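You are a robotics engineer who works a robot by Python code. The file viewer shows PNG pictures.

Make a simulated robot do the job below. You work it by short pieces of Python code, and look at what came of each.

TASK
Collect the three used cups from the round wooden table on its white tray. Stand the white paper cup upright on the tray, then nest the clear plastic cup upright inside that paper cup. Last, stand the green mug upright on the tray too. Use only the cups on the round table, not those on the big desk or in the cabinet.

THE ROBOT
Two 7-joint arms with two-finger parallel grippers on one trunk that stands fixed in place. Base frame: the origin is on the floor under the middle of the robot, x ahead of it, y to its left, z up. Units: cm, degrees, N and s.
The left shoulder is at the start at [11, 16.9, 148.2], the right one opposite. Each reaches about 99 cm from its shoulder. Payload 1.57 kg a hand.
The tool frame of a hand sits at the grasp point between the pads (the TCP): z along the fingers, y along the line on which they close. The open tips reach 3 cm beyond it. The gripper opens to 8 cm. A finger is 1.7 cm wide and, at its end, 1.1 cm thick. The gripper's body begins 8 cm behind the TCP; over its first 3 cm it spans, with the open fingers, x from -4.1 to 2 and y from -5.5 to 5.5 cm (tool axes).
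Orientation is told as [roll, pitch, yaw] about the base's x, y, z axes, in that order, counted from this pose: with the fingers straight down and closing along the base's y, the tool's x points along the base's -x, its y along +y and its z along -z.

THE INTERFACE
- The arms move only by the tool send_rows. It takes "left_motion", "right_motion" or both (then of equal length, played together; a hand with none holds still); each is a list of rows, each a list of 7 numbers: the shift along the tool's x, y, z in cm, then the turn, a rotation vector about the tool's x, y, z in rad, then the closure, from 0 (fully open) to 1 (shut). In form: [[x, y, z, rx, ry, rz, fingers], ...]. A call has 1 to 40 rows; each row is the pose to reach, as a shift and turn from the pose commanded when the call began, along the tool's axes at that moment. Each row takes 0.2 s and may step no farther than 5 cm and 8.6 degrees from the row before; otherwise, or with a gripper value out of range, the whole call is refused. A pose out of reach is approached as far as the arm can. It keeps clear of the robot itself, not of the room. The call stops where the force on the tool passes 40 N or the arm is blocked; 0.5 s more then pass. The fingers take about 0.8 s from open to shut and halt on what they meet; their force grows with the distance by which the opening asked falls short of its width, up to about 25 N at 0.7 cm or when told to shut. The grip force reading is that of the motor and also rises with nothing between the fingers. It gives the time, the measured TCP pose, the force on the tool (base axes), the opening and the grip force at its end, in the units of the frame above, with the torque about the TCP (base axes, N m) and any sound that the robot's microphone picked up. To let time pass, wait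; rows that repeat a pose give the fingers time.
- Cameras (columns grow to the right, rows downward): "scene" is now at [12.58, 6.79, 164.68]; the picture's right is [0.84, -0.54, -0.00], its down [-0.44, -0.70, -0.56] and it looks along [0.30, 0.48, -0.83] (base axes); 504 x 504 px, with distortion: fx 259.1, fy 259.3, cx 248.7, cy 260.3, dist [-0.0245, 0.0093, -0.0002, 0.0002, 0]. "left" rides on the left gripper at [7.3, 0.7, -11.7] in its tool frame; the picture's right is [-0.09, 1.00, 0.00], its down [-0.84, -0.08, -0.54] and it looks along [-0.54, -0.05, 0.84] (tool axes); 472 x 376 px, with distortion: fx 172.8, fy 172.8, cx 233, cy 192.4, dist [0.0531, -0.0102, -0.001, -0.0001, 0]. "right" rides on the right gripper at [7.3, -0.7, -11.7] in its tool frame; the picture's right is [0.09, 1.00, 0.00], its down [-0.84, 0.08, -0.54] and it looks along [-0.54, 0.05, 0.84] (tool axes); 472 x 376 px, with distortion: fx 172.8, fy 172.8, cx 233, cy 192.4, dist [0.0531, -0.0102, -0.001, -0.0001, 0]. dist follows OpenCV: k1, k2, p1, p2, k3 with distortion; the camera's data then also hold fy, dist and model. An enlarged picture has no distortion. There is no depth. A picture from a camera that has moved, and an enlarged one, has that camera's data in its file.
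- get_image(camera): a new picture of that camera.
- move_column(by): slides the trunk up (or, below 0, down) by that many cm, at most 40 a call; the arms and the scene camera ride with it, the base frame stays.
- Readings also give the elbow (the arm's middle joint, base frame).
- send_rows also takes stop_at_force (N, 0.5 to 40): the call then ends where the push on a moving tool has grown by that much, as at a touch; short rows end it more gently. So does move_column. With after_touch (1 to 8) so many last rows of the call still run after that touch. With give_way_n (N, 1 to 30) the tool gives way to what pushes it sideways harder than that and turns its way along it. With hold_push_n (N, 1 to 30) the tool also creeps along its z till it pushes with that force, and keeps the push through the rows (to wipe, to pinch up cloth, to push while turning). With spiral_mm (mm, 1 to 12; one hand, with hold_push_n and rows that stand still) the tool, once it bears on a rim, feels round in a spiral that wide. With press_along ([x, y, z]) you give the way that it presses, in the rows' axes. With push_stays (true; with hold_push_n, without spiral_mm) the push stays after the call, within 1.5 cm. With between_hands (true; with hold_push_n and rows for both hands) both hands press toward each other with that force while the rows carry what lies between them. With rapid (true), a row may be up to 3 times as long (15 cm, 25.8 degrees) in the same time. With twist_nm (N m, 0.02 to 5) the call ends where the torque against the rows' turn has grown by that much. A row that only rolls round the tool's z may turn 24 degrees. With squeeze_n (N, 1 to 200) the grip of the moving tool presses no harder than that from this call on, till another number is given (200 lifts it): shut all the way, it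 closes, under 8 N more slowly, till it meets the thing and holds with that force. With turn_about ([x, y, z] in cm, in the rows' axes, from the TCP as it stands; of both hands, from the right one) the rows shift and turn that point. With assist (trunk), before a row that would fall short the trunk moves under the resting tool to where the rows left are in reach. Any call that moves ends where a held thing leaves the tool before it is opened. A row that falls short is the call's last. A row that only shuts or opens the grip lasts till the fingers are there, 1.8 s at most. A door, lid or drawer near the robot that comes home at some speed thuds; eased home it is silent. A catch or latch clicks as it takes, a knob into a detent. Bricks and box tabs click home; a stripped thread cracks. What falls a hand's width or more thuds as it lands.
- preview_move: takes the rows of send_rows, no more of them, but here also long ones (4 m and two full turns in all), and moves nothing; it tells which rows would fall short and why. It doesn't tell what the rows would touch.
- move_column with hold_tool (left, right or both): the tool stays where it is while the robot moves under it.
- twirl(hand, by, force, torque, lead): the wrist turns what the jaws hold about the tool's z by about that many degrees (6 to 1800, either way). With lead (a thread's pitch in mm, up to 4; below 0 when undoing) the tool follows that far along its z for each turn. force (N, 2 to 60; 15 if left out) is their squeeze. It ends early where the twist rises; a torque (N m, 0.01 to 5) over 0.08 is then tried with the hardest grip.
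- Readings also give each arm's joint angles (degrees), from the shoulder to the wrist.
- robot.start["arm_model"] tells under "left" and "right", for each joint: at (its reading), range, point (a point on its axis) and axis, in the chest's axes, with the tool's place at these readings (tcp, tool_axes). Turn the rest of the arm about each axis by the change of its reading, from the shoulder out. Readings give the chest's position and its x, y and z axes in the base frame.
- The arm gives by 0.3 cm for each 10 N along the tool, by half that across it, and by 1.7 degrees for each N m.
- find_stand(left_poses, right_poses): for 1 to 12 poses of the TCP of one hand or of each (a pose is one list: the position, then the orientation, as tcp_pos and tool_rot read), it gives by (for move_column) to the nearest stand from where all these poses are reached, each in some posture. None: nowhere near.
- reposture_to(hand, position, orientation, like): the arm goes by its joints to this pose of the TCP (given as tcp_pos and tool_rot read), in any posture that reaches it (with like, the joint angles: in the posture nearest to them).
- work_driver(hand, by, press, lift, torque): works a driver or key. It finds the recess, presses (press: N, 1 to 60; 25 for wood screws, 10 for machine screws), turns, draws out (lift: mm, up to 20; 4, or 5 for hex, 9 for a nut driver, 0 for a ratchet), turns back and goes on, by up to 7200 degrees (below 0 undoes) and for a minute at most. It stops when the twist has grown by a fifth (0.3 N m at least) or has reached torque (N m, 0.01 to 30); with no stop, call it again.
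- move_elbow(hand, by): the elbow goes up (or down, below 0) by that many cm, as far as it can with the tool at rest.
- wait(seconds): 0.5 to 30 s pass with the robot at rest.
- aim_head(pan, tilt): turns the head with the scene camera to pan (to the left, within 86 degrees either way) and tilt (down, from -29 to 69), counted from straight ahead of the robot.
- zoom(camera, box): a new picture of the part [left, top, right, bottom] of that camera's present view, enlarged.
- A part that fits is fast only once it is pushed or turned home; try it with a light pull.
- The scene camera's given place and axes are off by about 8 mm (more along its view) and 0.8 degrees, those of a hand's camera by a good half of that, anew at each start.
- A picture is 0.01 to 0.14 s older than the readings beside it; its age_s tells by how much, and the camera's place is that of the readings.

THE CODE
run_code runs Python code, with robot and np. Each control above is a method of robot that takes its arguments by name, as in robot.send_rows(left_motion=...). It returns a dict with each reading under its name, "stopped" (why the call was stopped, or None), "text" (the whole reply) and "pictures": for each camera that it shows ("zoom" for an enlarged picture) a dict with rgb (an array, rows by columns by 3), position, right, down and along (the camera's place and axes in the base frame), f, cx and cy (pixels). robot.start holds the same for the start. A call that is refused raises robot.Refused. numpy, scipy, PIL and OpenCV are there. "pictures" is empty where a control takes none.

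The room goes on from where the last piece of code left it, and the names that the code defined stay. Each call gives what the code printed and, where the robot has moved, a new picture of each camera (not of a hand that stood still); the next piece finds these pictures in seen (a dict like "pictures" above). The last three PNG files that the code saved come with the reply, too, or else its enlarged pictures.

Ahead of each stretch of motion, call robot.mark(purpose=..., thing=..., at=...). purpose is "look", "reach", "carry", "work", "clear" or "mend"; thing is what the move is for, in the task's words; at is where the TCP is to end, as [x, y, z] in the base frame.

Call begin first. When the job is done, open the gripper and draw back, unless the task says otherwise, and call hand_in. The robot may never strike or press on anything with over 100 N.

Request:
begin()

```text
The code runs in /workdir/runs/start0.
t: 0.0
left_tcp_pos: [40.33, 61.25, 121.14]
left_tool_rot: [-0.1, 0.1, 0.0]
left_wrist_force: [-0.7, 0.2, 0.4]
left_ft_torque: [-0.02, -0.03, 0.0]
left_grip_width: 7.98
left_finger_force: 0.1
left_joint angles: [109.8, 36.5, -32.9, 5.5, 20.3, -39.5, -35.2]
left_elbow: [24.4, 50.24, 143.23]
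right_tcp_pos: [64.24, 5.06, 121.13]
right_tool_rot: [-0.1, 0.1, 0.0]
right_wrist_force: [0.6, 0.2, -0.8]
right_ft_torque: [0.0, 0.0, 0.0]
right_grip_width: 8.02
right_finger_force: 0.1
right_joint angles: [13.8, 37.3, -23.0, 1.9, 16.9, -37.4, 36.6]
right_elbow: [48.22, -6.65, 144.73]
trunk travel left (down, up): [-79.5, 9.5]
chest position: [0.33, 0.27, 139.69]
chest axes: [[1.0, -0.0002, -0.0026], [0.0002, 1.0, -0.0016], [0.0026, 0.0016, 1.0]]
head pan, tilt: [57.6, 55.6]
at 0 s; pictures: scene, right, left
```

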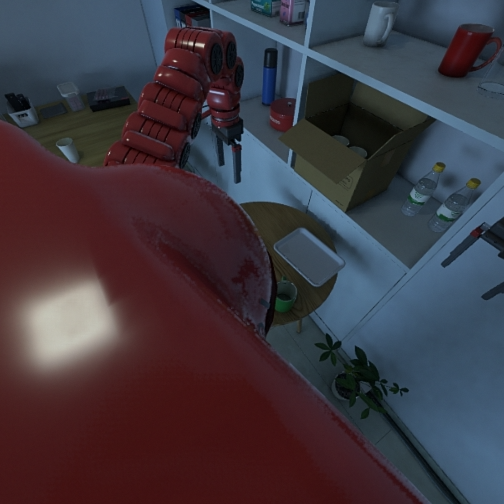

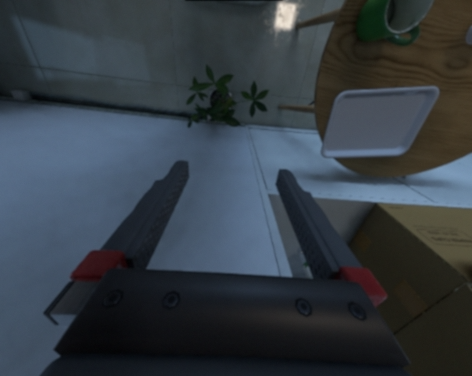

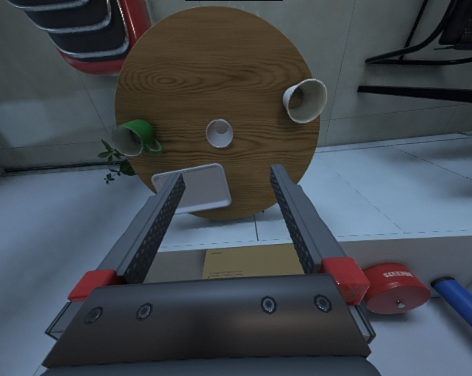

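```python
import numpy as np, json
from PIL import Image
s=robot.start
for k,v in s.items():
    if k not in('pictures','text'): print(k, v)
for c,p in s['pictures'].items():
    print(c,{k:(v if k!='rgb' else v.shape) for k,v in p.items()})
z1=robot.zoom(camera='left',box=[95,0,355,230])
z2=robot.zoom(camera='scene',box=[220,180,380,340])
z3=robot.zoom(camera='right',box=[290,0,472,190])
for z in (z1,z2,z3):
    print({k:(v if k!='rgb' else v.shape) for k,v in z['pictures']['zoom'].items()})
```

```text
stopped None
t 0.0
left_tcp_pos [40.33, 61.25, 121.14]
left_tool_rot [-0.1, 0.1, 0.0]
left_wrist_force [-0.7, 0.2, 0.4]
left_ft_torque [-0.02, -0.03, 0.0]
left_grip_width 7.98
left_finger_force 0.1
left_joint angles [109.8, 36.5, -32.9, 5.5, 20.3, -39.5, -35.2]
left_elbow [24.4, 50.24, 143.23]
right_tcp_pos [64.24, 5.06, 121.13]
right_tool_rot [-0.1, 0.1, 0.0]
right_wrist_force [0.6, 0.2, -0.8]
right_ft_torque [0.0, 0.0, 0.0]
right_grip_width 8.02
right_finger_force 0.1
right_joint angles [13.8, 37.3, -23.0, 1.9, 16.9, -37.4, 36.6]
right_elbow [48.22, -6.65, 144.73]
trunk travel left (down, up) [-79.5, 9.5]
chest position [0.33, 0.27, 139.69]
chest axes [[1.0, -0.0002, -0.0026], [0.0002, 1.0, -0.0016], [0.0026, 0.0016, 1.0]]
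head pan, tilt [57.6, 55.6]
arm_model {'left': {'at': [109.77, 36.48, -32.89, 5.49, 20.28, -39.51, -35.19], 'range': [[-141.0, 141.0], [-24.0, 37.0], [-36.0, 36.0], [-17.0, 37.0], [-164.0, 164.0], [-39.0, 39.0], [-172.0, 172.0]], 'point': [[10.62, 16.7, 8.61], [7.63, 25.12, -6.2], [7.19, 35.57, -2.66], [24.03, 49.78, 3.6], [28.15, 52.69, 6.37], [39.68, 60.84, 3.5], [39.71, 60.85, -2.5]], 'axis': [[-0.0026, -0.0016, 1.0], [2.8231, 1.0149, 0.009], [0.2204, -0.6298, 1.8854], [2.711, -2.6798, -1.2121], [-0.7155, -0.5059, -0.4818], [1.7309, -2.4503, 0.0024], [-0.0042, -0.002, 1.0]], 'slides': [False, False, False, False, False, False, False], 'tcp': [39.77, 60.88, -18.0], 'tool_axes': [[-1.0, -0.0008, -0.0042], [-0.0008, 1.0, 0.002], [0.0042, 0.002, -1.0]]}, 'right': {'at': [13.8, 37.32, -22.98, 1.88, 16.88, -37.41, 36.55], 'range': [[-141.0, 141.0], [-24.0, 37.0], [-36.0, 36.0], [-17.0, 37.0], [-164.0, 164.0], [-39.0, 39.0], [-172.0, 172.0]], 'point': [[10.62, -17.18, 8.56], [19.44, -19.31, -6.03], [29.92, -19.58, -1.87], [47.83, -6.98, 5.23], [52.1, -3.81, 7.43], [63.45, 4.6, 3.47], [63.47, 4.61, -2.53]], 'axis': [[0.0026, 0.0016, -1.0], [-0.7158, -2.9133, -0.0066], [0.7311, -0.1754, -1.8533], [1.9232, -3.3386, 1.0747], [0.7422, 0.5505, 0.3822], [1.7869, -2.4098, 0.0012], [0.0038, 0.0023, -1.0]], 'slides': [False, False, False, False, False, False, False], 'tcp': [63.53, 4.65, -18.03], 'tool_axes': [[-1.0, -0.0001, -0.0038], [-0.0001, 1.0, 0.0023], [0.0038, 0.0023, -1.0]]}}
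scene {'position': array([ 12.58,   6.79, 164.68]), 'right': array([ 0.844 , -0.5364, -0.0013]), 'down': array([-0.4441, -0.6973, -0.5626]), 'along': array([ 0.3009,  0.4754, -0.8267]), 'f': 259.1, 'cx': 248.7, 'cy': 260.3, 'fy': 259.3, 'dist': array([-0.0245,  0.0093, -0.0002,  0.0002,  0.    ]), 'model': 'radial', 'age_s': 0.029, 'rgb': (504, 504, 3)}
right {'position': array([ 56.87,   4.22, 132.96]), 'right': array([-9.180e-02,  9.958e-01, -4.000e-04]), 'down': array([0.8375, 0.0775, 0.541 ]), 'along': array([ 0.5387,  0.0494, -0.841 ]), 'f': 172.8, 'cx': 233.0, 'cy': 192.4, 'fy': 172.8, 'dist': array([ 0.0531, -0.0102, -0.001 , -0.0001,  0.    ]), 'model': 'radial', 'age_s': 0.029, 'rgb': (376, 472, 3)}
left {'position': array([ 33.06,  61.91, 132.96]), 'right': array([ 0.0928,  0.9957, -0.0013]), 'down': array([ 0.8371, -0.0773,  0.5416]), 'along': array([ 0.5391, -0.0513, -0.8407]), 'f': 172.8, 'cx': 233.0, 'cy': 192.4, 'fy': 172.8, 'dist': array([ 0.0531, -0.0102, -0.001 , -0.0001,  0.    ]), 'model': 'radial', 'age_s': 0.03, 'rgb': (376, 472, 3)}
{'position': array([ 33.06,  61.91, 132.96]), 'right': array([ 0.0928,  0.9957, -0.0013]), 'down': array([ 0.8371, -0.0773,  0.5416]), 'along': array([ 0.5391, -0.0513, -0.8407]), 'f': 295.1, 'cx': 248.6, 'cy': 312.2, 'age_s': 0.03, 'rgb': (376, 472, 3)}
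{'position': array([ 12.58,   6.79, 164.68]), 'right': array([ 0.844 , -0.5364, -0.0013]), 'down': array([-0.4441, -0.6973, -0.5626]), 'along': array([ 0.3009,  0.4754, -0.8267]), 'f': 810.9, 'cx': 90.0, 'cy': 252.7, 'age_s': 0.029, 'rgb': (504, 504, 3)}
{'position': array([ 56.87,   4.22, 132.96]), 'right': array([-9.180e-02,  9.958e-01, -4.000e-04]), 'down': array([0.8375, 0.0775, 0.541 ]), 'along': array([ 0.5387,  0.0494, -0.841 ]), 'f': 359.7, 'cx': -5.6, 'cy': 380.4, 'age_s': 0.029, 'rgb': (376, 472, 3)}
at 0 s; pictures: 002_zoom.png, 003_zoom.png, 004_zoom.png
```

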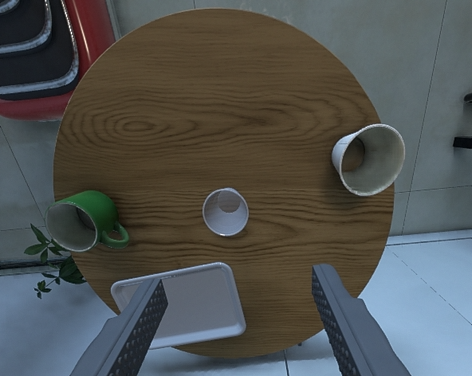

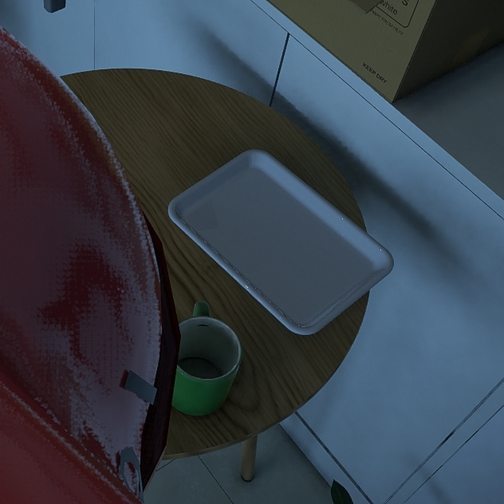

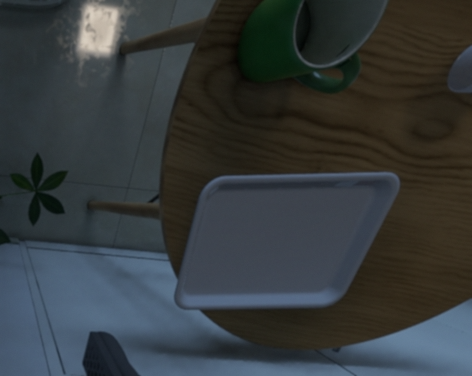

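```python
Z={}
def zm(name,cam,box):
    r=robot.zoom(camera=cam,box=box); p=r['pictures']['zoom']; Z[name]=p
    print(name,p['f'],p['cx'],p['cy'],p['rgb'].shape)
    return p
def sv(p,fn,sc=2,gain=1.0):
    a=np.clip(p['rgb'].astype(float)*gain,0,255).astype(np.uint8)
    im=Image.fromarray(a); im=im.resize((im.width*sc,im.height*sc),Image.BICUBIC); im.save(fn)
sv(zm('Lpaper','left',[265,70,345,134]),'a.png',2,1.3)
sv(zm('Lplastic','left',[180,102,260,166]),'b.png',2,1.3)
sv(zm('Lmug','left',[98,105,178,169]),'c.png',2,1.3)
```

```text
Lpaper 1042.4 -187.9 719.4 (376, 472, 3)
Lplastic 1024.8 312.4 529.8 (376, 472, 3)
Lmug 1029.5 787.9 511.0 (376, 472, 3)
at 0 s; pictures: a.png, b.png, c.png
```

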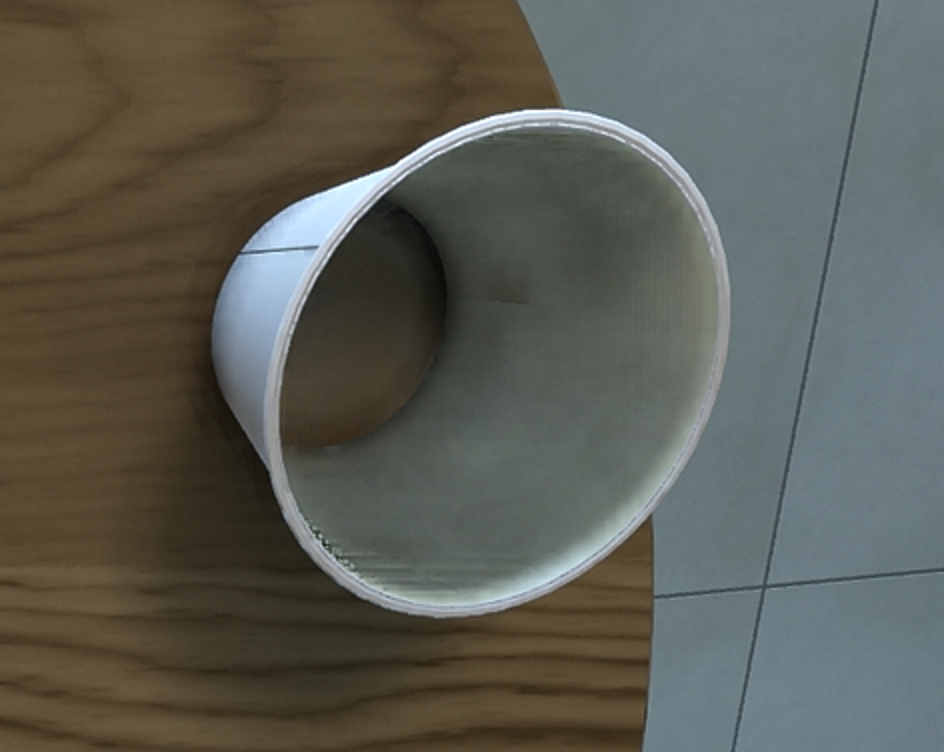

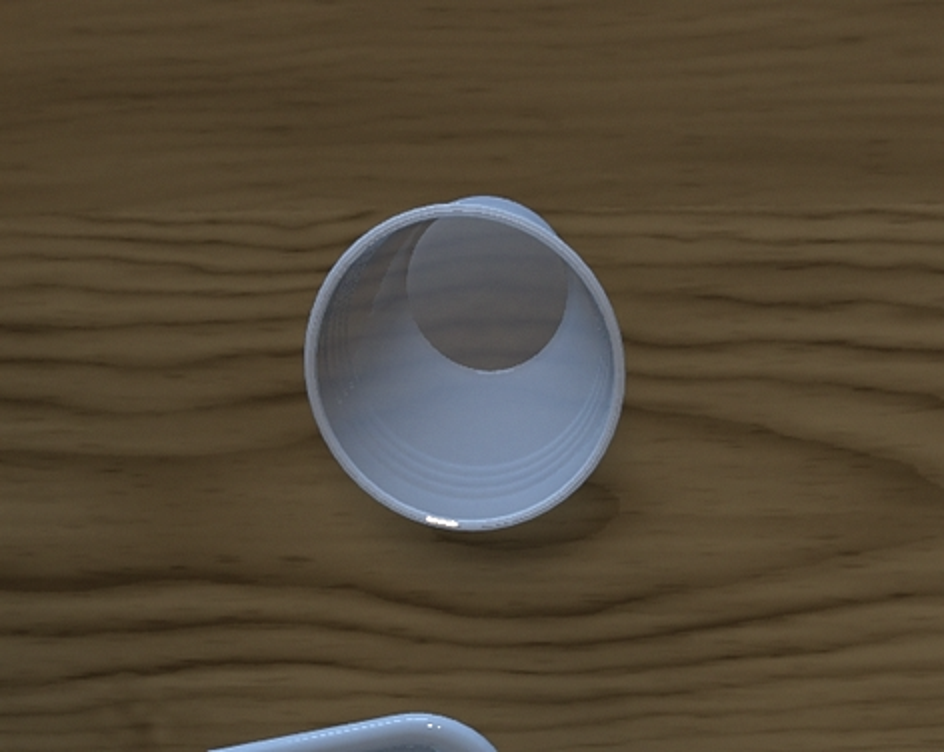

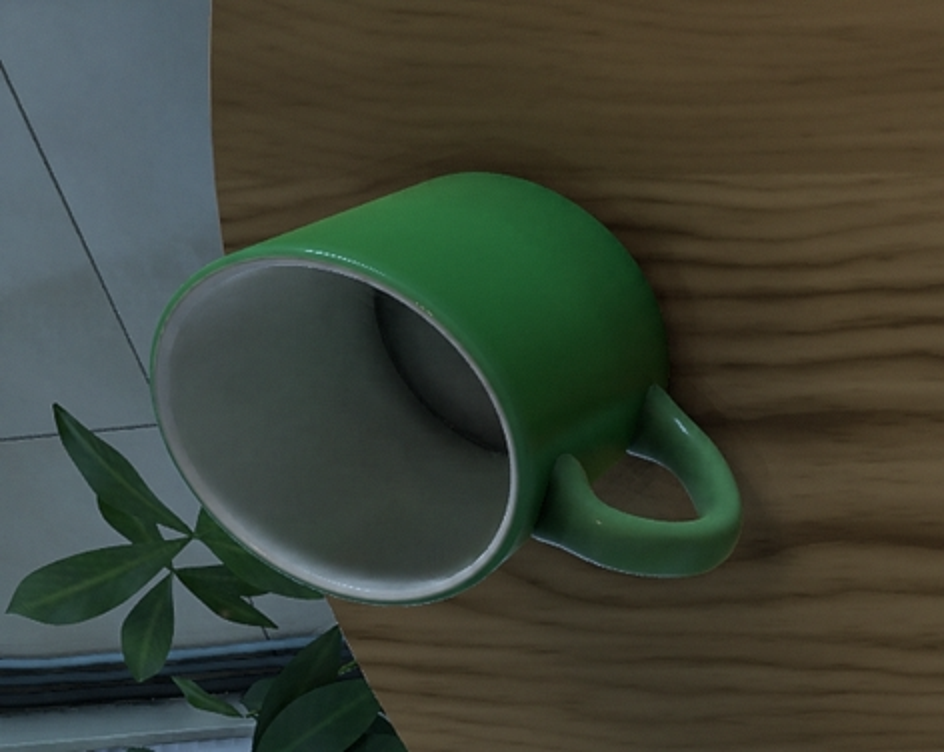

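```python
sv(zm('Smug','scene',[255,262,325,332]),'a.png',2,1.8)
sv(zm('Stray','scene',[268,215,352,299]),'b.png',2,1.6)
sv(zm('Ltray','left',[140,140,240,220]),'c.png',2,1.3)
```

```text
Smug 1858.1 -45.2 -12.1 (504, 504, 3)
Stray 1547.5 -115.4 271.4 (504, 504, 3)
Ltray 816.3 435.9 245.9 (376, 472, 3)
at 0 s; pictures: a.png, b.png, c.png
```

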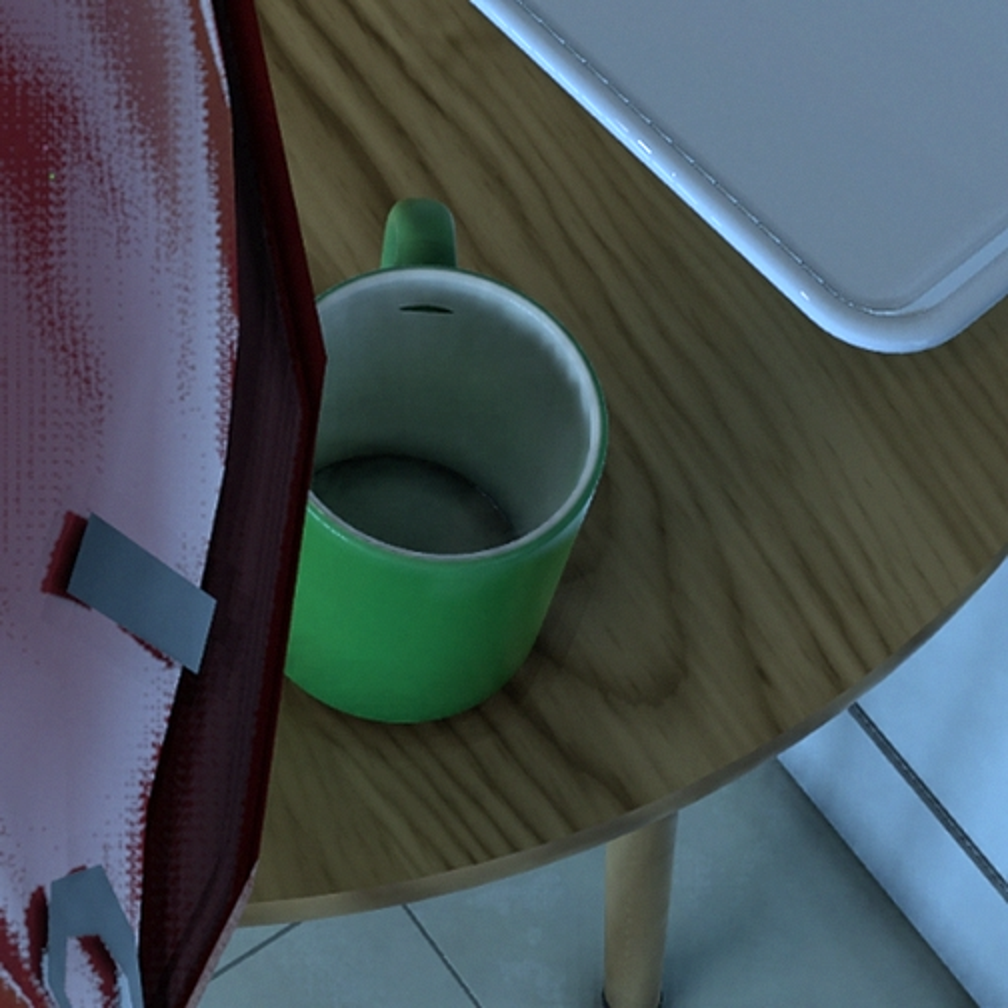

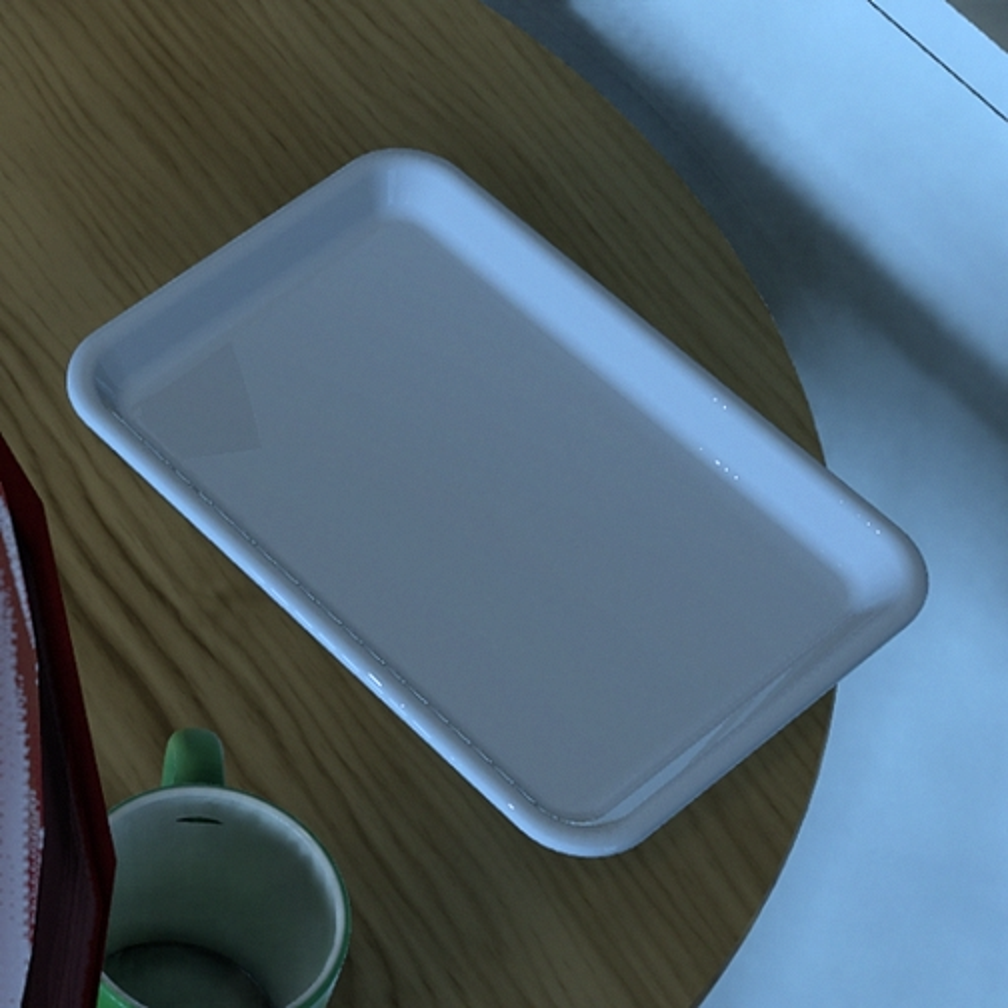

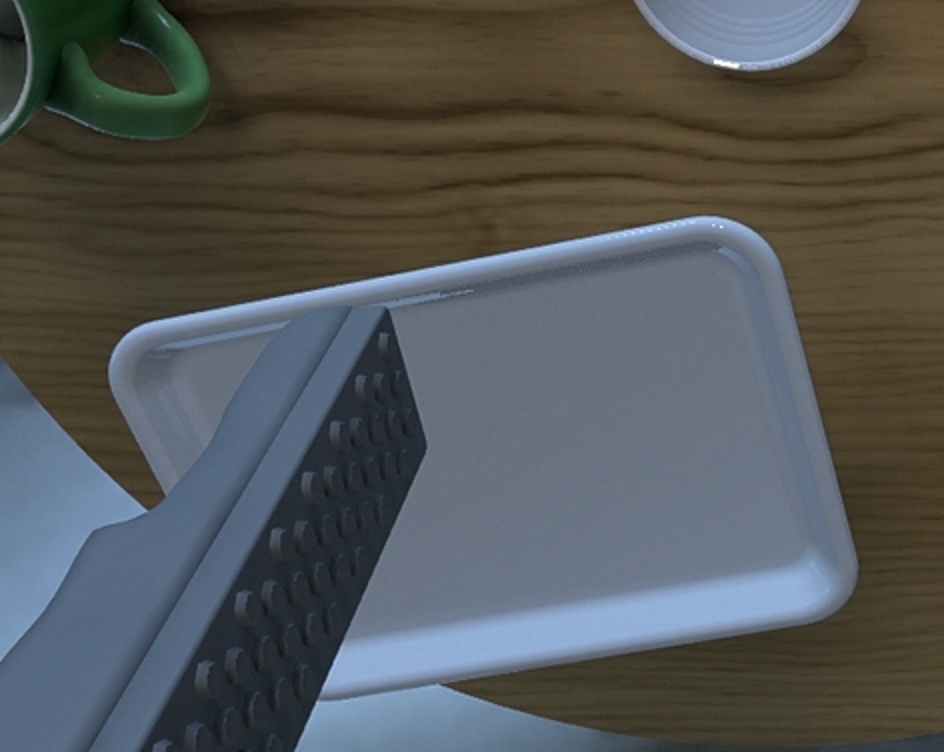

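```python
sv(zm('Rmug','right',[345,0,445,80]),'a.png',2,1.8)
sv(zm('Rtray','right',[312,60,447,168]),'b.png',2,1.6)
sv(zm('Ltable','left',[85,0,365,223]),'c.png',2,1.3)
```

```text
Rmug 855.3 -520.4 898.7 (376, 472, 3)
Rtray 620.1 -265.4 458.6 (376, 472, 3)
Ltable 300.0 248.7 317.5 (376, 472, 3)
at 0 s; pictures: a.png, b.png, c.png
```

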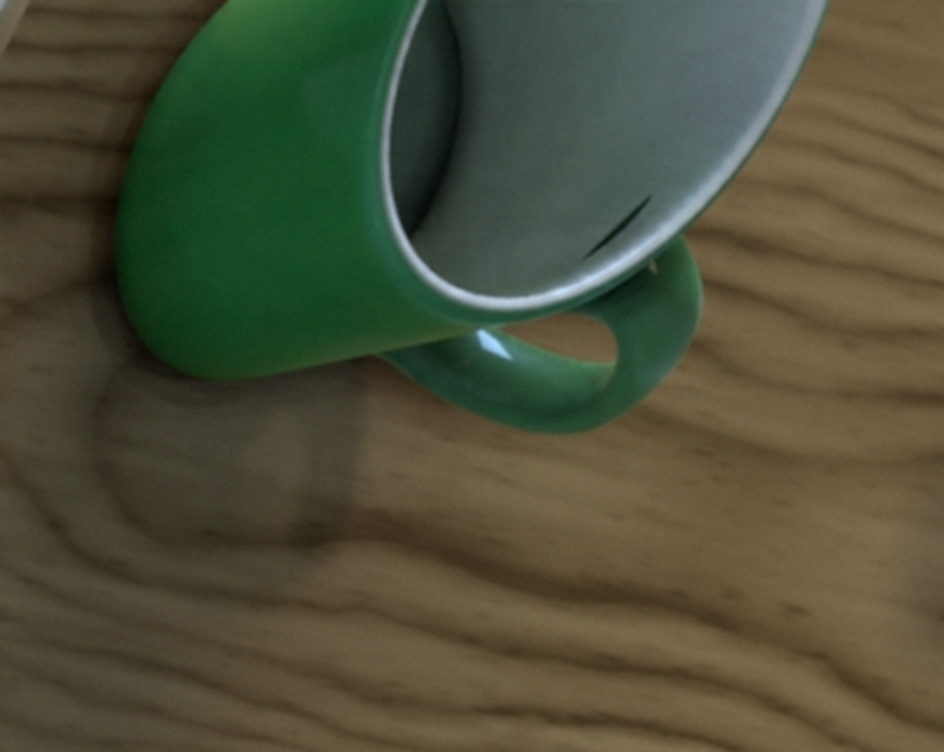

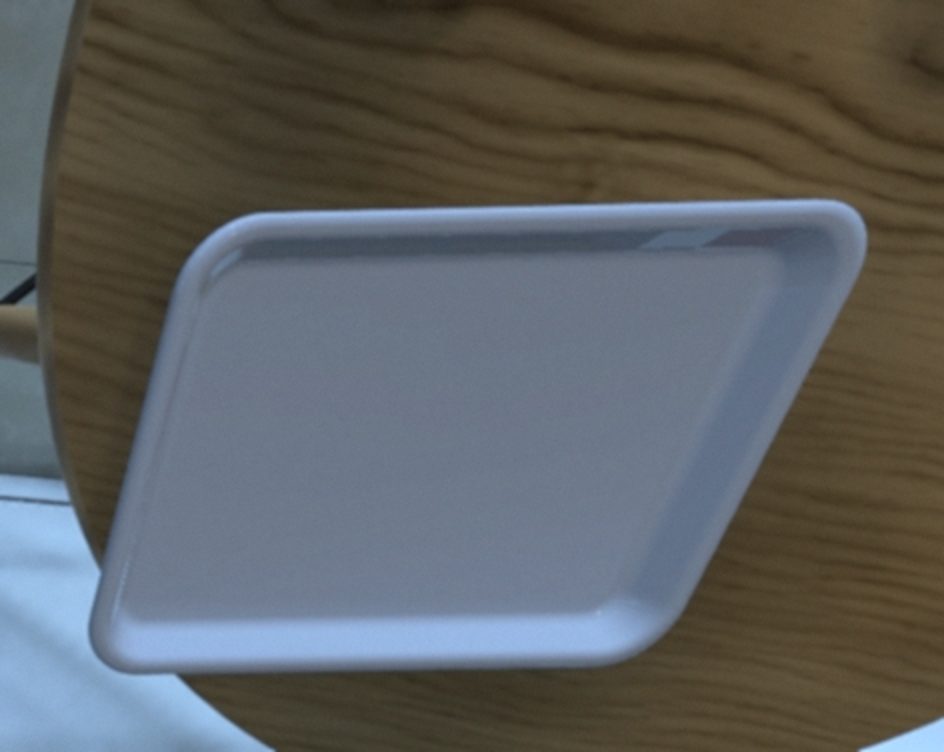

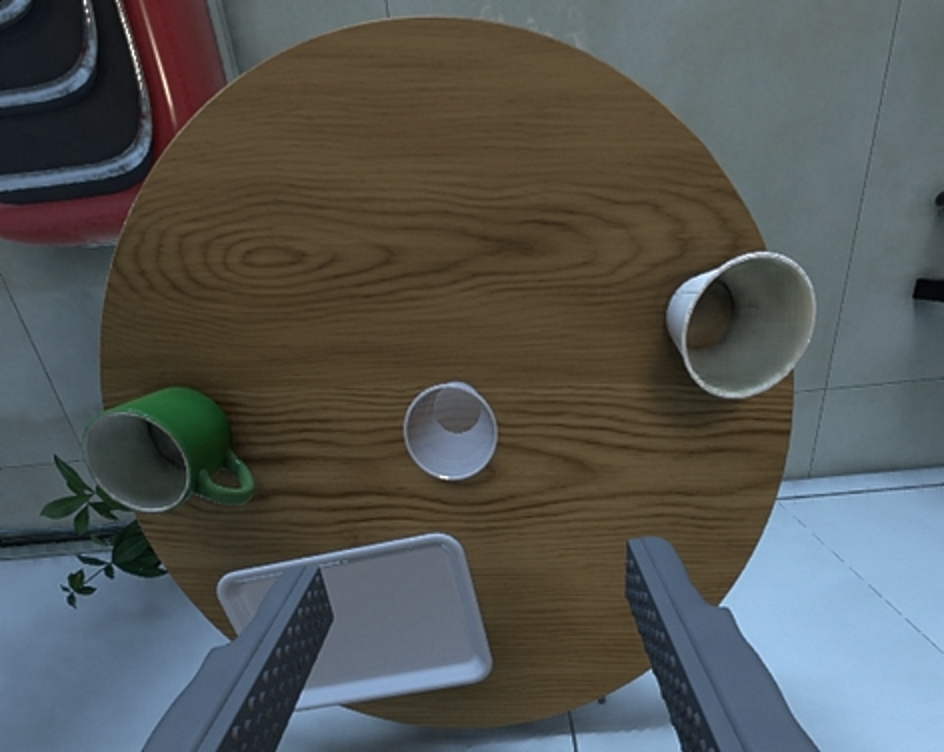

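```python
from scipy.optimize import least_squares
from scipy.spatial.transform import Rotation as Rot
def ray(p,u,v,sc=2):
    u=(u+0.5)/sc-0.5; v=(v+0.5)/sc-0.5
    d=p['along']+p['right']*(u-p['cx'])/p['f']+p['down']*(v-p['cy'])/p['f']
    return np.array(p['position']),d/np.linalg.norm(d)
def onz(p,u,v,z,sc=2):
    o,d=ray(p,u,v,sc); return o+d*(z-o[2])/d[2]
def proj(p,X,sc=2):
    X=np.atleast_2d(X)-p['position']; w=X@p['along']
    u=p['cx']+p['f']*(X@p['right'])/w; v=p['cy']+p['f']*(X@p['down'])/w
    return np.c_[(u+.5)*sc-.5,(v+.5)*sc-.5]
def circfit(obs,x0,z=None):
    def f(x):
        r=[]
        for n,pts in obs:
            for u,v in pts:
                P=onz(Z[n],u,v,x[2] if z is None else z); r.append(np.hypot(P[0]-x[0],P[1]-x[1])-x[3])
        if z is not None: r.append(x[2]-z)
        return r
    s=least_squares(f,x0); return np.round(s.x,2),np.round(np.sqrt(np.mean(s.fun**2)),3)
tab=[('Ltable',[(430,17),(232,82),(122,232),(100,350),(168,578),(345,706),(480,727),(610,692),(733,600),(783,478),(794,400),(760,240),(660,105),(560,42)]),
('Stray',[(482,3),(600,90),(700,200),(770,312),(826,465),(832,700),(790,860),(700,1000)]),
('Rtray',[(86,10),(62,130),(52,260),(58,410),(104,570),(180,677),(275,748),(940,720)]),
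('Smug',[(240,903),(400,885),(600,820),(780,735),(920,630),(1000,555)])]
print('table',circfit(tab,[45,55,75,30]))
print('table L+R',circfit([tab[0],tab[2]],[45,55,75,30]))
print('table L+S',circfit([tab[0],tab[1],tab[3]],[45,55,75,30]))
mugrim=[('Lmug',[(150,370),(163,310),(205,268),(280,250),(370,272),(460,330),(515,405),(532,480),(515,550),(460,595),(390,606),(300,590),(215,525),(165,445)]),
('Smug',[(318,295),(380,268),(440,266),(520,290),(585,350),(607,420),(595,490),(545,545),(460,568),(380,558),(310,510)]),
('Rmug',[(410,0),(378,90),(368,180),(385,255),(430,305),(500,323),(580,307),(680,237),(760,140),(826,15)])]
print('mug',circfit(mugrim,[40,35,85,4]))
print('mug L+R',circfit([mugrim[0],mugrim[2]],[40,35,85,4]))
print('mug L+S',circfit(mugrim[:2],[40,35,85,4]))
tray=[('Ltray',[(150,321),(300,293),(500,256),(690,217),(783,270),(820,415),(855,555),(800,624),(600,657),(340,698),(114,400),(160,503)]),
('Stray',[(90,340),(220,248),(355,160),(460,172),(600,283),(750,403),(900,528),(905,628),(780,735),(645,840),(530,838),(400,718),(250,578),(85,424)]),
('Rtray',[(270,211),(500,206),(820,199),(862,268),(780,430),(690,605),(590,666),(400,670),(150,674),(93,610),(130,455),(175,285)])]
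def trayfit(obs):
    def f(x):
        r=[]
        c,s_=np.cos(x[3]),np.sin(x[3])
        for n,pts in obs:
            for u,v in pts:
                P=onz(Z[n],u,v,x[2])[:2]-x[:2]; a=c*P[0]+s_*P[1]; b=-s_*P[0]+c*P[1]
                r.append(max(abs(a)-x[4],abs(b)-x[5]))
        return r
    s=least_squares(f,[58,45,77,0,8,12]); return np.round(s.x,3),np.sqrt(np.mean(s.fun**2))
print(trayfit(tray)); print(trayfit([tray[0],tray[2]])); print(trayfit(tray[:2]))
```

```text
table (array([50.36, 55.96, 78.96, 30.35]), np.float64(0.204))
table L+R (array([50.33, 55.96, 78.92, 30.37]), np.float64(0.252))
table L+S (array([50.34, 55.95, 78.98, 30.33]), np.float64(0.224))
mug (array([44.03, 33.85, 88.42,  3.93]), np.float64(0.072))
mug L+R (array([44.03, 33.82, 88.4 ,  3.92]), np.float64(0.073))
mug L+S (array([44.04, 33.88, 88.46,  3.94]), np.float64(0.052))
(array([64.73 , 44.53 , 80.81 ,  0.112,  8.95 , 12.713]), np.float64(0.0856968063257397))
(array([64.723, 44.548, 80.83 ,  0.11 ,  8.915, 12.743]), np.float64(0.07615578512710743))
(array([64.781, 44.519, 80.713,  0.111,  8.963, 12.685]), np.float64(0.07638582002657075))
at 0 s; pictures: none, as the robot has not moved
```

```python
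TZ=78.96
def conefit(n,rim,base,x0,zb=TZ):
    def f(x):
        r=[]
        for u,v in rim:
            P=onz(Z[n],u,v,x[2]); r.append(np.hypot(P[0]-x[0],P[1]-x[1])-x[3])
        for u,v,zz,dr in base:
            P=onz(Z[n],u,v,zb+zz); r.append(np.hypot(P[0]-x[0],P[1]-x[1])-(x[4]+dr))
        return r
    s=least_squares(f,x0); return np.round(s.x,2),np.round(np.sqrt(np.mean(s.fun**2)),3)
prim=[(545,109),(620,120),(690,180),(725,260),(730,320),(715,410),(660,510),(570,585),(450,617),(370,600),(300,540),(268,450),(266,380),(295,290),(340,220),(410,155),(480,119)]
pb=[(212,335,0,0),(218,295,0,0),(240,252,0,0),(275,215,0,0),(218,372,0,0),(446,300,0.7,0),(440,255,0.7,0),(410,212,0.7,0),(432,365,0.7,0),(390,415,.7,0),(330,446,.7,0)]
print('paper',conefit('Lpaper',prim,pb,[38,78,90,4.5,3]))
qrim=[(465,203),(530,218),(590,270),(620,340),(624,385),(605,455),(550,510),(475,531),(400,515),(335,455),(305,365),(320,295),(370,235),(420,209)]
qb=[(490,372,.1,0),(440,355,.1,0),(410,305,.1,0),(410,260,.1,0),(545,348,.1,0),(568,295,.1,0),(485,196,0,0.05),(520,205,0,.05),(460,199,0,.05)]
print('plastic',conefit('Lplastic',qrim,qb,[48,57,87,3.5,2.3]))
mb=[(470,171,0,0),(540,185,0,0),(610,235,0,0),(655,300,0,0),(667,360,0,0)]
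print('mug',conefit('Lmug',mugrim[0][1],mb,[44,34,88,4,4]))
# handle
for z in (82,84,86): print(z,onz(Z['Lmug'],738,530,z),onz(Z['Smug'],420,200,z),onz(Z['Rmug'],640,390,z))
# tray floor
for n,pts in [('Stray',[(400,218),(850,600),(590,815),(125,410)]),('Rtray',[(775,255),(600,610),(130,612),(235,270)])]:
    for u,v in pts: print(n,np.round(onz(Z[n],u,v,79.3),1))
def tri(a,b):
    A=np.zeros((3,3));B=np.zeros(3)
    for o,d in (a,b):
        M=np.eye(3)-np.outer(d,d);A+=M;B+=M@o
    return np.linalg.solve(A,B)
print('mark in mug',tri(ray(Z['Smug'],427,309),ray(Z['Rmug'],618,228)))
sv(zm('Sroom','scene',[170,0,504,334]),'a.png',2,1.5)
sv(zm('Lall','left',[0,0,472,376]),'b.png',2,1.3)
sv(zm('Rall','right',[0,0,472,376]),'c.png',2,1.5)
```

```text
paper (array([38.86, 77.36, 90.26,  4.17,  2.53]), np.float64(0.032))
plastic (array([44.27, 57.32, 87.49,  3.47,  2.06]), np.float64(0.027))
mug (array([44.26, 33.36, 87.65,  4.02,  3.95]), np.float64(0.053))
82 [48.88260112 38.88204769 82.        ] [50.03932203 41.35357221 82.        ] [47.33381331 42.39169399 82.        ]
84 [48.26161991 39.78581348 84.        ] [49.13319425 40.5174916  84.        ] [47.70807496 40.89358983 84.        ]
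86 [47.64063871 40.68957927 86.        ] [48.22706648 39.681411   86.        ] [48.0823366  39.39548567 86.        ]
Stray [70.3 55.7 79.3]
Stray [72.5 34.9 79.3]
Stray [59.9 33.3 79.3]
Stray [56.9 54.  79.3]
Rtray [56.6 54.3 79.3]
Rtray [70.5 55.8 79.3]
Rtray [72.5 35.1 79.3]
Rtray [59.  34.  79.3]
mark in mug [45.97750826 36.60605992 87.1724181 ]
Sroom 384.9 118.8 392.6 (504, 504, 3)
Lall 181.0 233.0 191.5 (376, 472, 3)
Rall 181.0 233.0 191.5 (376, 472, 3)
at 0 s; pictures: a.png, b.png, c.png
```

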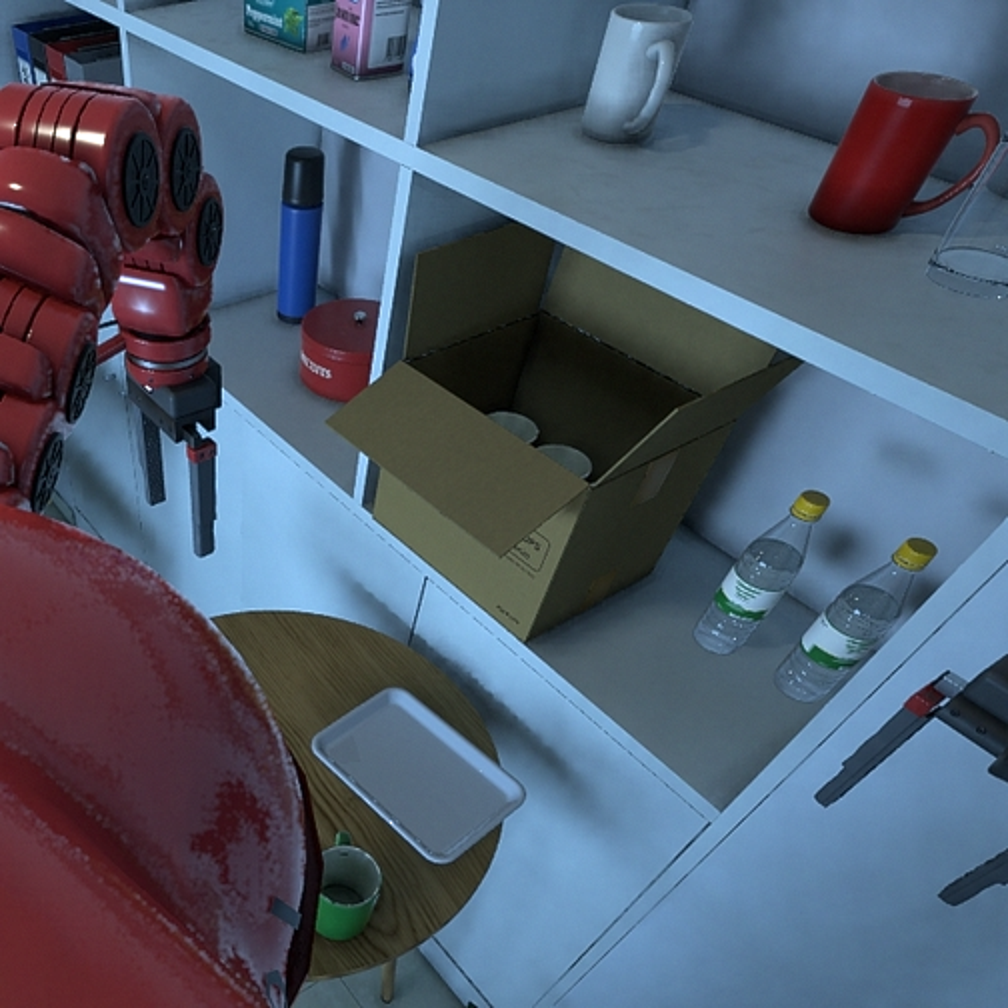

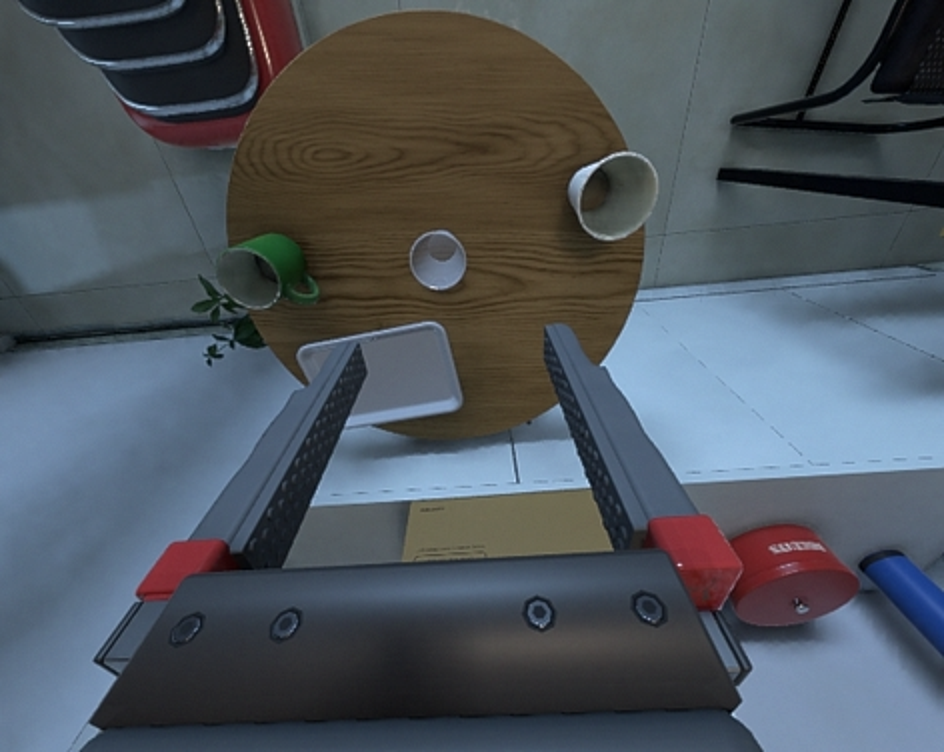

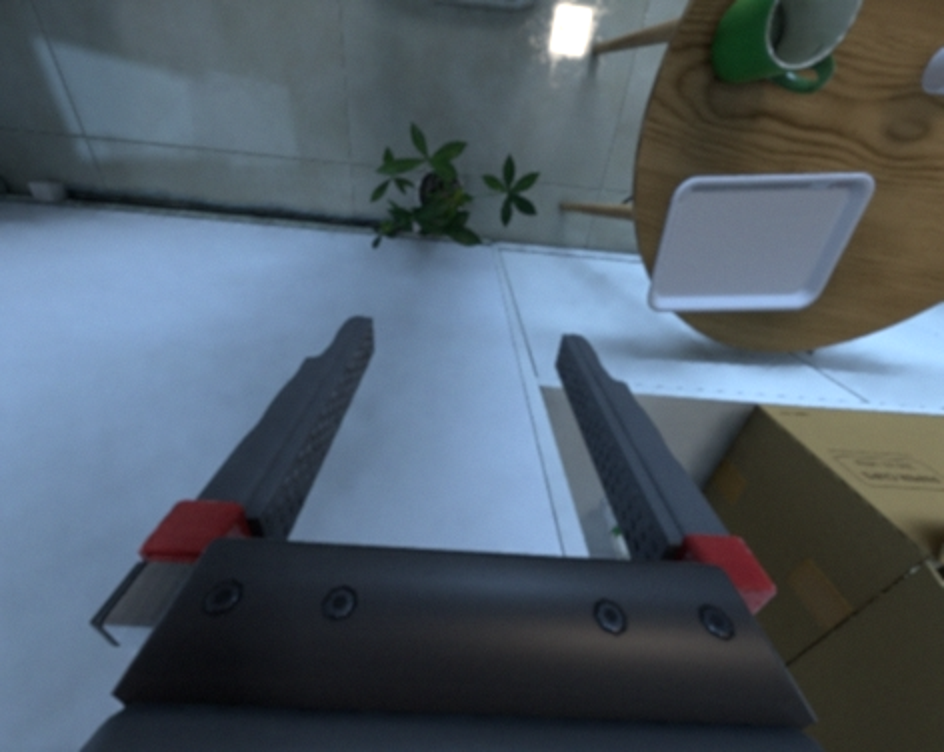

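```python
S,L,R_=Z['Sroom'],Z['Lall'],Z['Rall']
print('box bottom corner',tri(ray(S,525,642),ray(R_,757,404)),tri(ray(S,525,642),ray(L,410,501)),tri(ray(L,410,501),ray(R_,757,404)))
print('box top corner',tri(ray(S,588,485),ray(R_,925,562)))
print('shelf corner',tri(ray(S,722,812),ray(R_,540,386)))
def onx(p,u,v,x,sc=2):
    o,d=ray(p,u,v,sc); return o+d*(x-o[0])/d[0]
def ony(p,u,v,y,sc=2):
    o,d=ray(p,u,v,sc); return o+d*(y-o[1])/d[1]
B=tri(ray(S,525,642),ray(R_,757,404))
for nm,(u,v) in dict(topR=(588,485),topL=(405,360),botL=(373,515),shelf2a=(412,160),shelf2b=(1000,440)).items():
    print(nm,np.round(onx(S,u,v,B[0]),1))
tR=onx(S,588,485,B[0]); tL=onx(S,405,360,B[0])
print('flap R',ony(S,502,557,tR[1]),'flap L',ony(S,326,422,tL[1]))
sv(zm('Rbox','right',[330,190,472,376]),'a.png',2,1.8)
```

```text
box bottom corner [83.02486201 47.70449325 91.72179355] [82.6709989  47.55577151 91.85849687] [82.79630594 47.50953453 91.65393467]
box top corner [ 84.59207583  49.05902817 113.78931692]
shelf corner [82.60986509 16.58053104 92.0077336 ]
topR [ 83.   48.2 114.8]
topL [ 83.   78.7 114.9]
botL [83.  79.8 91.4]
shelf2a [ 83.   82.9 134.1]
shelf2b [ 83.   20.4 134.3]
flap R [ 72.50248585  48.16752664 109.91623649] flap L [ 71.29422652  78.7061798  110.41944507]
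Rbox 366.6 -14.8 4.8 (376, 472, 3)
at 0 s; pictures: a.png
```

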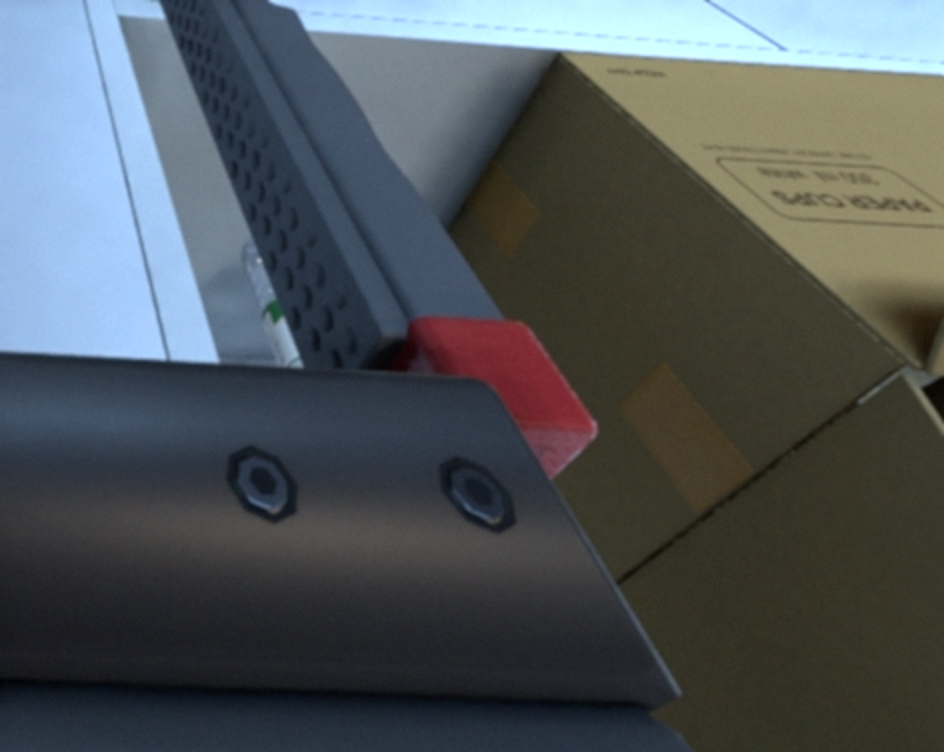

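```python
R0=np.diag([-1.,1,-1])
def RM(rpy): return Rot.from_euler('xyz',rpy,degrees=True).as_matrix()@R0
def RPY(R): return Rot.from_matrix(R@R0).as_euler('xyz',degrees=True)
am=robot.start['arm_model']['left']
def fk(q,chest):
    T=np.eye(4); pts=[]
    for i in range(7):
        a=np.array(am['axis'][i]); p=np.array(am['point'][i]); dq=np.radians(q[i]-am['at'][i])
        pts.append(T[:3,:3]@p+T[:3,3])
        Rr=Rot.from_rotvec(a*dq).as_matrix(); M=np.eye(4); M[:3,:3]=Rr; M[:3,3]=p-Rr@p; T=T@M
    P=T[:3,:3]@np.array(am['tcp'])+T[:3,3]; R=T[:3,:3]@np.array(am['tool_axes']).T
    return P+chest,R,np.array(pts)+chest
lo=np.array(am['range'])[:,0]; hi=np.array(am['range'])[:,1]
def ik(P,R,chest,q0):
    def f(q):
        p,r,_=fk(q,chest); return np.r_[p-P,30*Rot.from_matrix(r@R.T).as_rotvec(),0.002*(q-q0)*[1,3,2,4,1,3,.3]]
    s=least_squares(f,np.clip(q0,lo+.6,hi-.6),bounds=(lo+.5,hi-.5)); return s.x,np.linalg.norm(s.fun[:6])
ch0=np.array(robot.start['chest position']); q0=np.array(robot.start['left_joint angles'])
print(fk(q0,ch0))
poses={'paper':([38.4,76.4,86],[0,-45,65]),'paperTray':([62,49.5,86.4],[0,-45,20]),'paperTrayUp':([62,49.5,92],[0,-45,20]),
'plastic':([43.6,57,89],[0,-20,20]),'plasticUp':([43.6,57,104],[0,-20,20]),'nestUp':([62.5,49.7,103],[0,-20,20]),'nest':([62.5,49.7,93.5],[0,-20,20]),
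'mug':([44,30.1,88],[0,0,0]),'mugUp':([44,30.1,98],[0,0,0]),'mugTray':([65,35.8,88],[0,0,0]),'mugTrayUp':([65,35.8,100],[0,0,0])}
for k,(p,o) in poses.items():
    print(k,robot.find_stand(left_poses=[p+o])['text'])
print(robot.find_stand(left_poses=[p+o for p,o in poses.values()]))
for dz in (-15,-20,-25,-30,-35):
    print('dz',dz)
    for k,(p,o) in poses.items():
        q,e=ik(np.array(p),RM(o),ch0+[0,0,dz],q0); print('  ',k,np.round(q),round(e,2),np.round(fk(q,ch0+[0,0,dz])[2][3]))
```

```text
(array([ 40.10656461,  61.17096128, 121.72193433]), array([[-9.99997484e-01, -4.44875481e-04,  4.80846045e-03],
       [-4.36584622e-04,  9.99996196e-01,  3.47007220e-03],
       [-4.80839585e-03,  3.47130330e-03, -9.99993239e-01]]), array([[ 10.95      ,  16.97      , 148.3       ],
       [  7.95560412,  25.38841313, 133.48998603],
       [  7.51135456,  35.83469177, 137.04042331],
       [ 24.35144941,  50.04210056, 143.30604704],
       [ 28.47148   ,  52.94810984, 146.08018801],
       [ 40.00348343,  61.09935378, 143.22179355],
       [ 40.03713383,  61.11817334, 137.2218341 ]]))
paper by: -20.0
paperTray by: -10.0
paperTrayUp by: 0.0
plastic by: 0.0
plasticUp by: 0.0
nestUp by: 0.0
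nest by: -10.0
mug by: 0.0
mugUp by: 0.0
mugTray by: -20.0
mugTrayUp by: -10.0
{'stopped': None, 'text': 'by: 0.0', 'by': 0.0, 'pictures': {}}
dz -15
   paper [111.  22. -35.  -4. -70. -12.  65.] 0.02 [ 24.  51. 114.]
   paperTray [ 76.  27. -24.  -9.  26.  -2. -36.] 0.0 [ 39.  46. 118.]
   paperTrayUp [ 79.  32. -31.  -9.  12.  -4.  -6.] 0.01 [ 39.  42. 124.]
   plastic [106.  33. -35.  -8.  20. -15. -26.] 0.0 [ 27.  49. 125.]
   plasticUp [113.  36. -35.   3.  28. -32. -16.] 4.87 [ 24.  49. 128.]
   nestUp [ 86.  33. -34.   6.   6. -32.   6.] 0.0 [ 37.  42. 124.]
   nest [ 84.  28. -35.   3.  -8. -27.   4.] 0.0 [ 38.  42. 120.]
   mug [ 66.  36. -35. -16.  33. -12. -24.] 1.44 [ 43.  30. 128.]
   mugUp [  7.  36.  16. -16. -17. -16. -25.] 7.93 [ 45.  30. 132.]
   mugTray [ 56.  25. -26.   5. -11. -33.  -8.] 0.0 [ 47.  33. 116.]
   mugTrayUp [ 60.  31. -27.   6.   3. -38.  -5.] 0.0 [ 46.  34. 123.]
dz -20
   paper [108.  28. -35.  -7. -54. -10.  66.] 0.02 [ 26.  50. 115.]
   paperTray [ 78.  32. -29. -10.  16.  -3. -13.] 0.0 [ 39.  43. 119.]
   paperTrayUp [ 88.  36. -35.  -8.  30.  -7. -14.] 0.0 [ 37.  41. 122.]
   plastic [108.  36. -35.  -7.  31. -18. -30.] 1.34 [ 27.  48. 123.]
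   plasticUp [116.  36. -35.   9.  31. -38.  -8.] 4.14 [ 22.  50. 123.]
   nestUp [ 85.  35. -32.   7.  13. -34.   6.] 0.0 [ 37.  43. 122.]
   nest [ 86.  30. -35.   4.  -1. -30.   5.] 0.0 [ 37.  42. 117.]
   mug [ 58.  36. -29. -16.  27. -14. -24.] 5.34 [ 45.  30. 124.]
   mugUp [ 79.  36. -35.   2.  26. -38.  -2.] 12.98 [ 40.  36. 123.]
   mugTray [ 59.  28. -27.   5.  -6. -35.  -6.] 0.0 [ 46.  34. 114.]
   mugTrayUp [ 56.  34. -24.   4.  11. -38.  -5.] 0.0 [ 46.  34. 123.]
dz -25
   paper [110.  32. -35.  -5. -24. -11.  44.] 0.01 [ 25.  50. 114.]
   paperTray [ 87.  36. -35.  -8.  27.  -7. -12.] 0.0 [ 37.  41. 117.]
   paperTrayUp [ 91.  36. -35.  -5.  30. -11. -13.] 3.18 [ 35.  42. 118.]
   plastic [111.  36. -35.  -2.  28. -24. -23.] 3.95 [ 25.  49. 118.]
   plasticUp [118.  36. -35.  11.  34. -38.  -5.] 3.57 [ 21.  50. 118.]
   nestUp [ 81.  36. -28.   8.  19. -37.   7.] 0.0 [ 37.  43. 119.]
   nest [ 86.  33. -34.   6.   7. -32.   6.] 0.0 [ 37.  42. 115.]
   mug [  7.  36.  16. -16. -17. -16. -25.] 7.93 [ 45.  30. 122.]
   mugUp [ 81.  36. -35.   2.  29. -38.  -2.] 14.3 [ 39.  37. 118.]
   mugTray [ 60.  30. -27.   5.   0. -37.  -5.] 0.0 [ 46.  34. 112.]
   mugTrayUp [ 43.  36. -14.   2.  10. -38. -12.] 1.15 [ 47.  32. 122.]
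dz -30
   paper [113.  36. -35.  -4.  -3. -13.  31.] 0.0 [ 24.  49. 113.]
   paperTray [ 91.  36. -35.  -5.  31. -10. -14.] 2.81 [ 35.  42. 113.]
   paperTrayUp [ 94.  36. -35.   2.  23. -20.  -2.] 5.15 [ 34.  43. 113.]
   plastic [113.  36. -35.   3.  28. -32. -16.] 4.87 [ 24.  49. 113.]
   plasticUp [121.  36. -35.  12.  38. -38.  -2.] 5.83 [ 19.  51. 113.]
   nestUp [ 76.  36. -24.   9.  20. -38.   5.] 2.23 [ 38.  43. 115.]
   nest [ 84.  35. -32.   7.  14. -35.   6.] 0.0 [ 37.  43. 112.]
   mug [ 79.  36. -35.   2.  26. -38.  -2.] 12.98 [ 40.  36. 113.]
   mugUp [ 84.  36. -35.   4.  33. -38.  -2.] 16.65 [ 38.  39. 113.]
   mugTray [ 58.  33. -25.   5.   8. -38.  -5.] 0.0 [ 46.  34. 111.]
   mugTrayUp [ 11.  36.   7.   2.  -6. -38. -27.] 4.58 [ 48.  27. 118.]
dz -35
   paper [117.  36. -35.   0.   2. -19.  24.] 1.82 [ 22.  50. 108.]
   paperTray [ 93.  36. -35.   1.  23. -19.  -3.] 5.03 [ 34.  43. 108.]
   paperTrayUp [ 96.  36. -35.   7.  21. -28.   6.] 5.05 [ 33.  44. 108.]
   plastic [116.  36. -35.   9.  31. -38.  -8.] 4.14 [ 22.  50. 108.]
   plasticUp [123.  36. -35.  14.  42. -38.   1.] 8.9 [ 18.  51. 108.]
   nestUp [ 72.  36. -20.   9.  21. -38.   3.] 5.83 [ 38.  44. 111.]
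   nest [ 81.  36. -28.   8.  19. -37.   7.] 0.0 [ 37.  43. 110.]
   mug [ 81.  36. -35.   2.  29. -38.  -2.] 14.3 [ 39.  37. 108.]
   mugUp [ 88.  36. -35.   6.  39. -38.  -0.] 19.44 [ 36.  41. 108.]
   mugTray [ 52.  36. -20.   3.  13. -38.  -8.] 0.0 [ 46.  33. 111.]
   mugTrayUp [  9.  36.   8.   4.  -8. -38. -28.] 8.89 [ 48.  26. 112.]
at 0 s; pictures: scene
```

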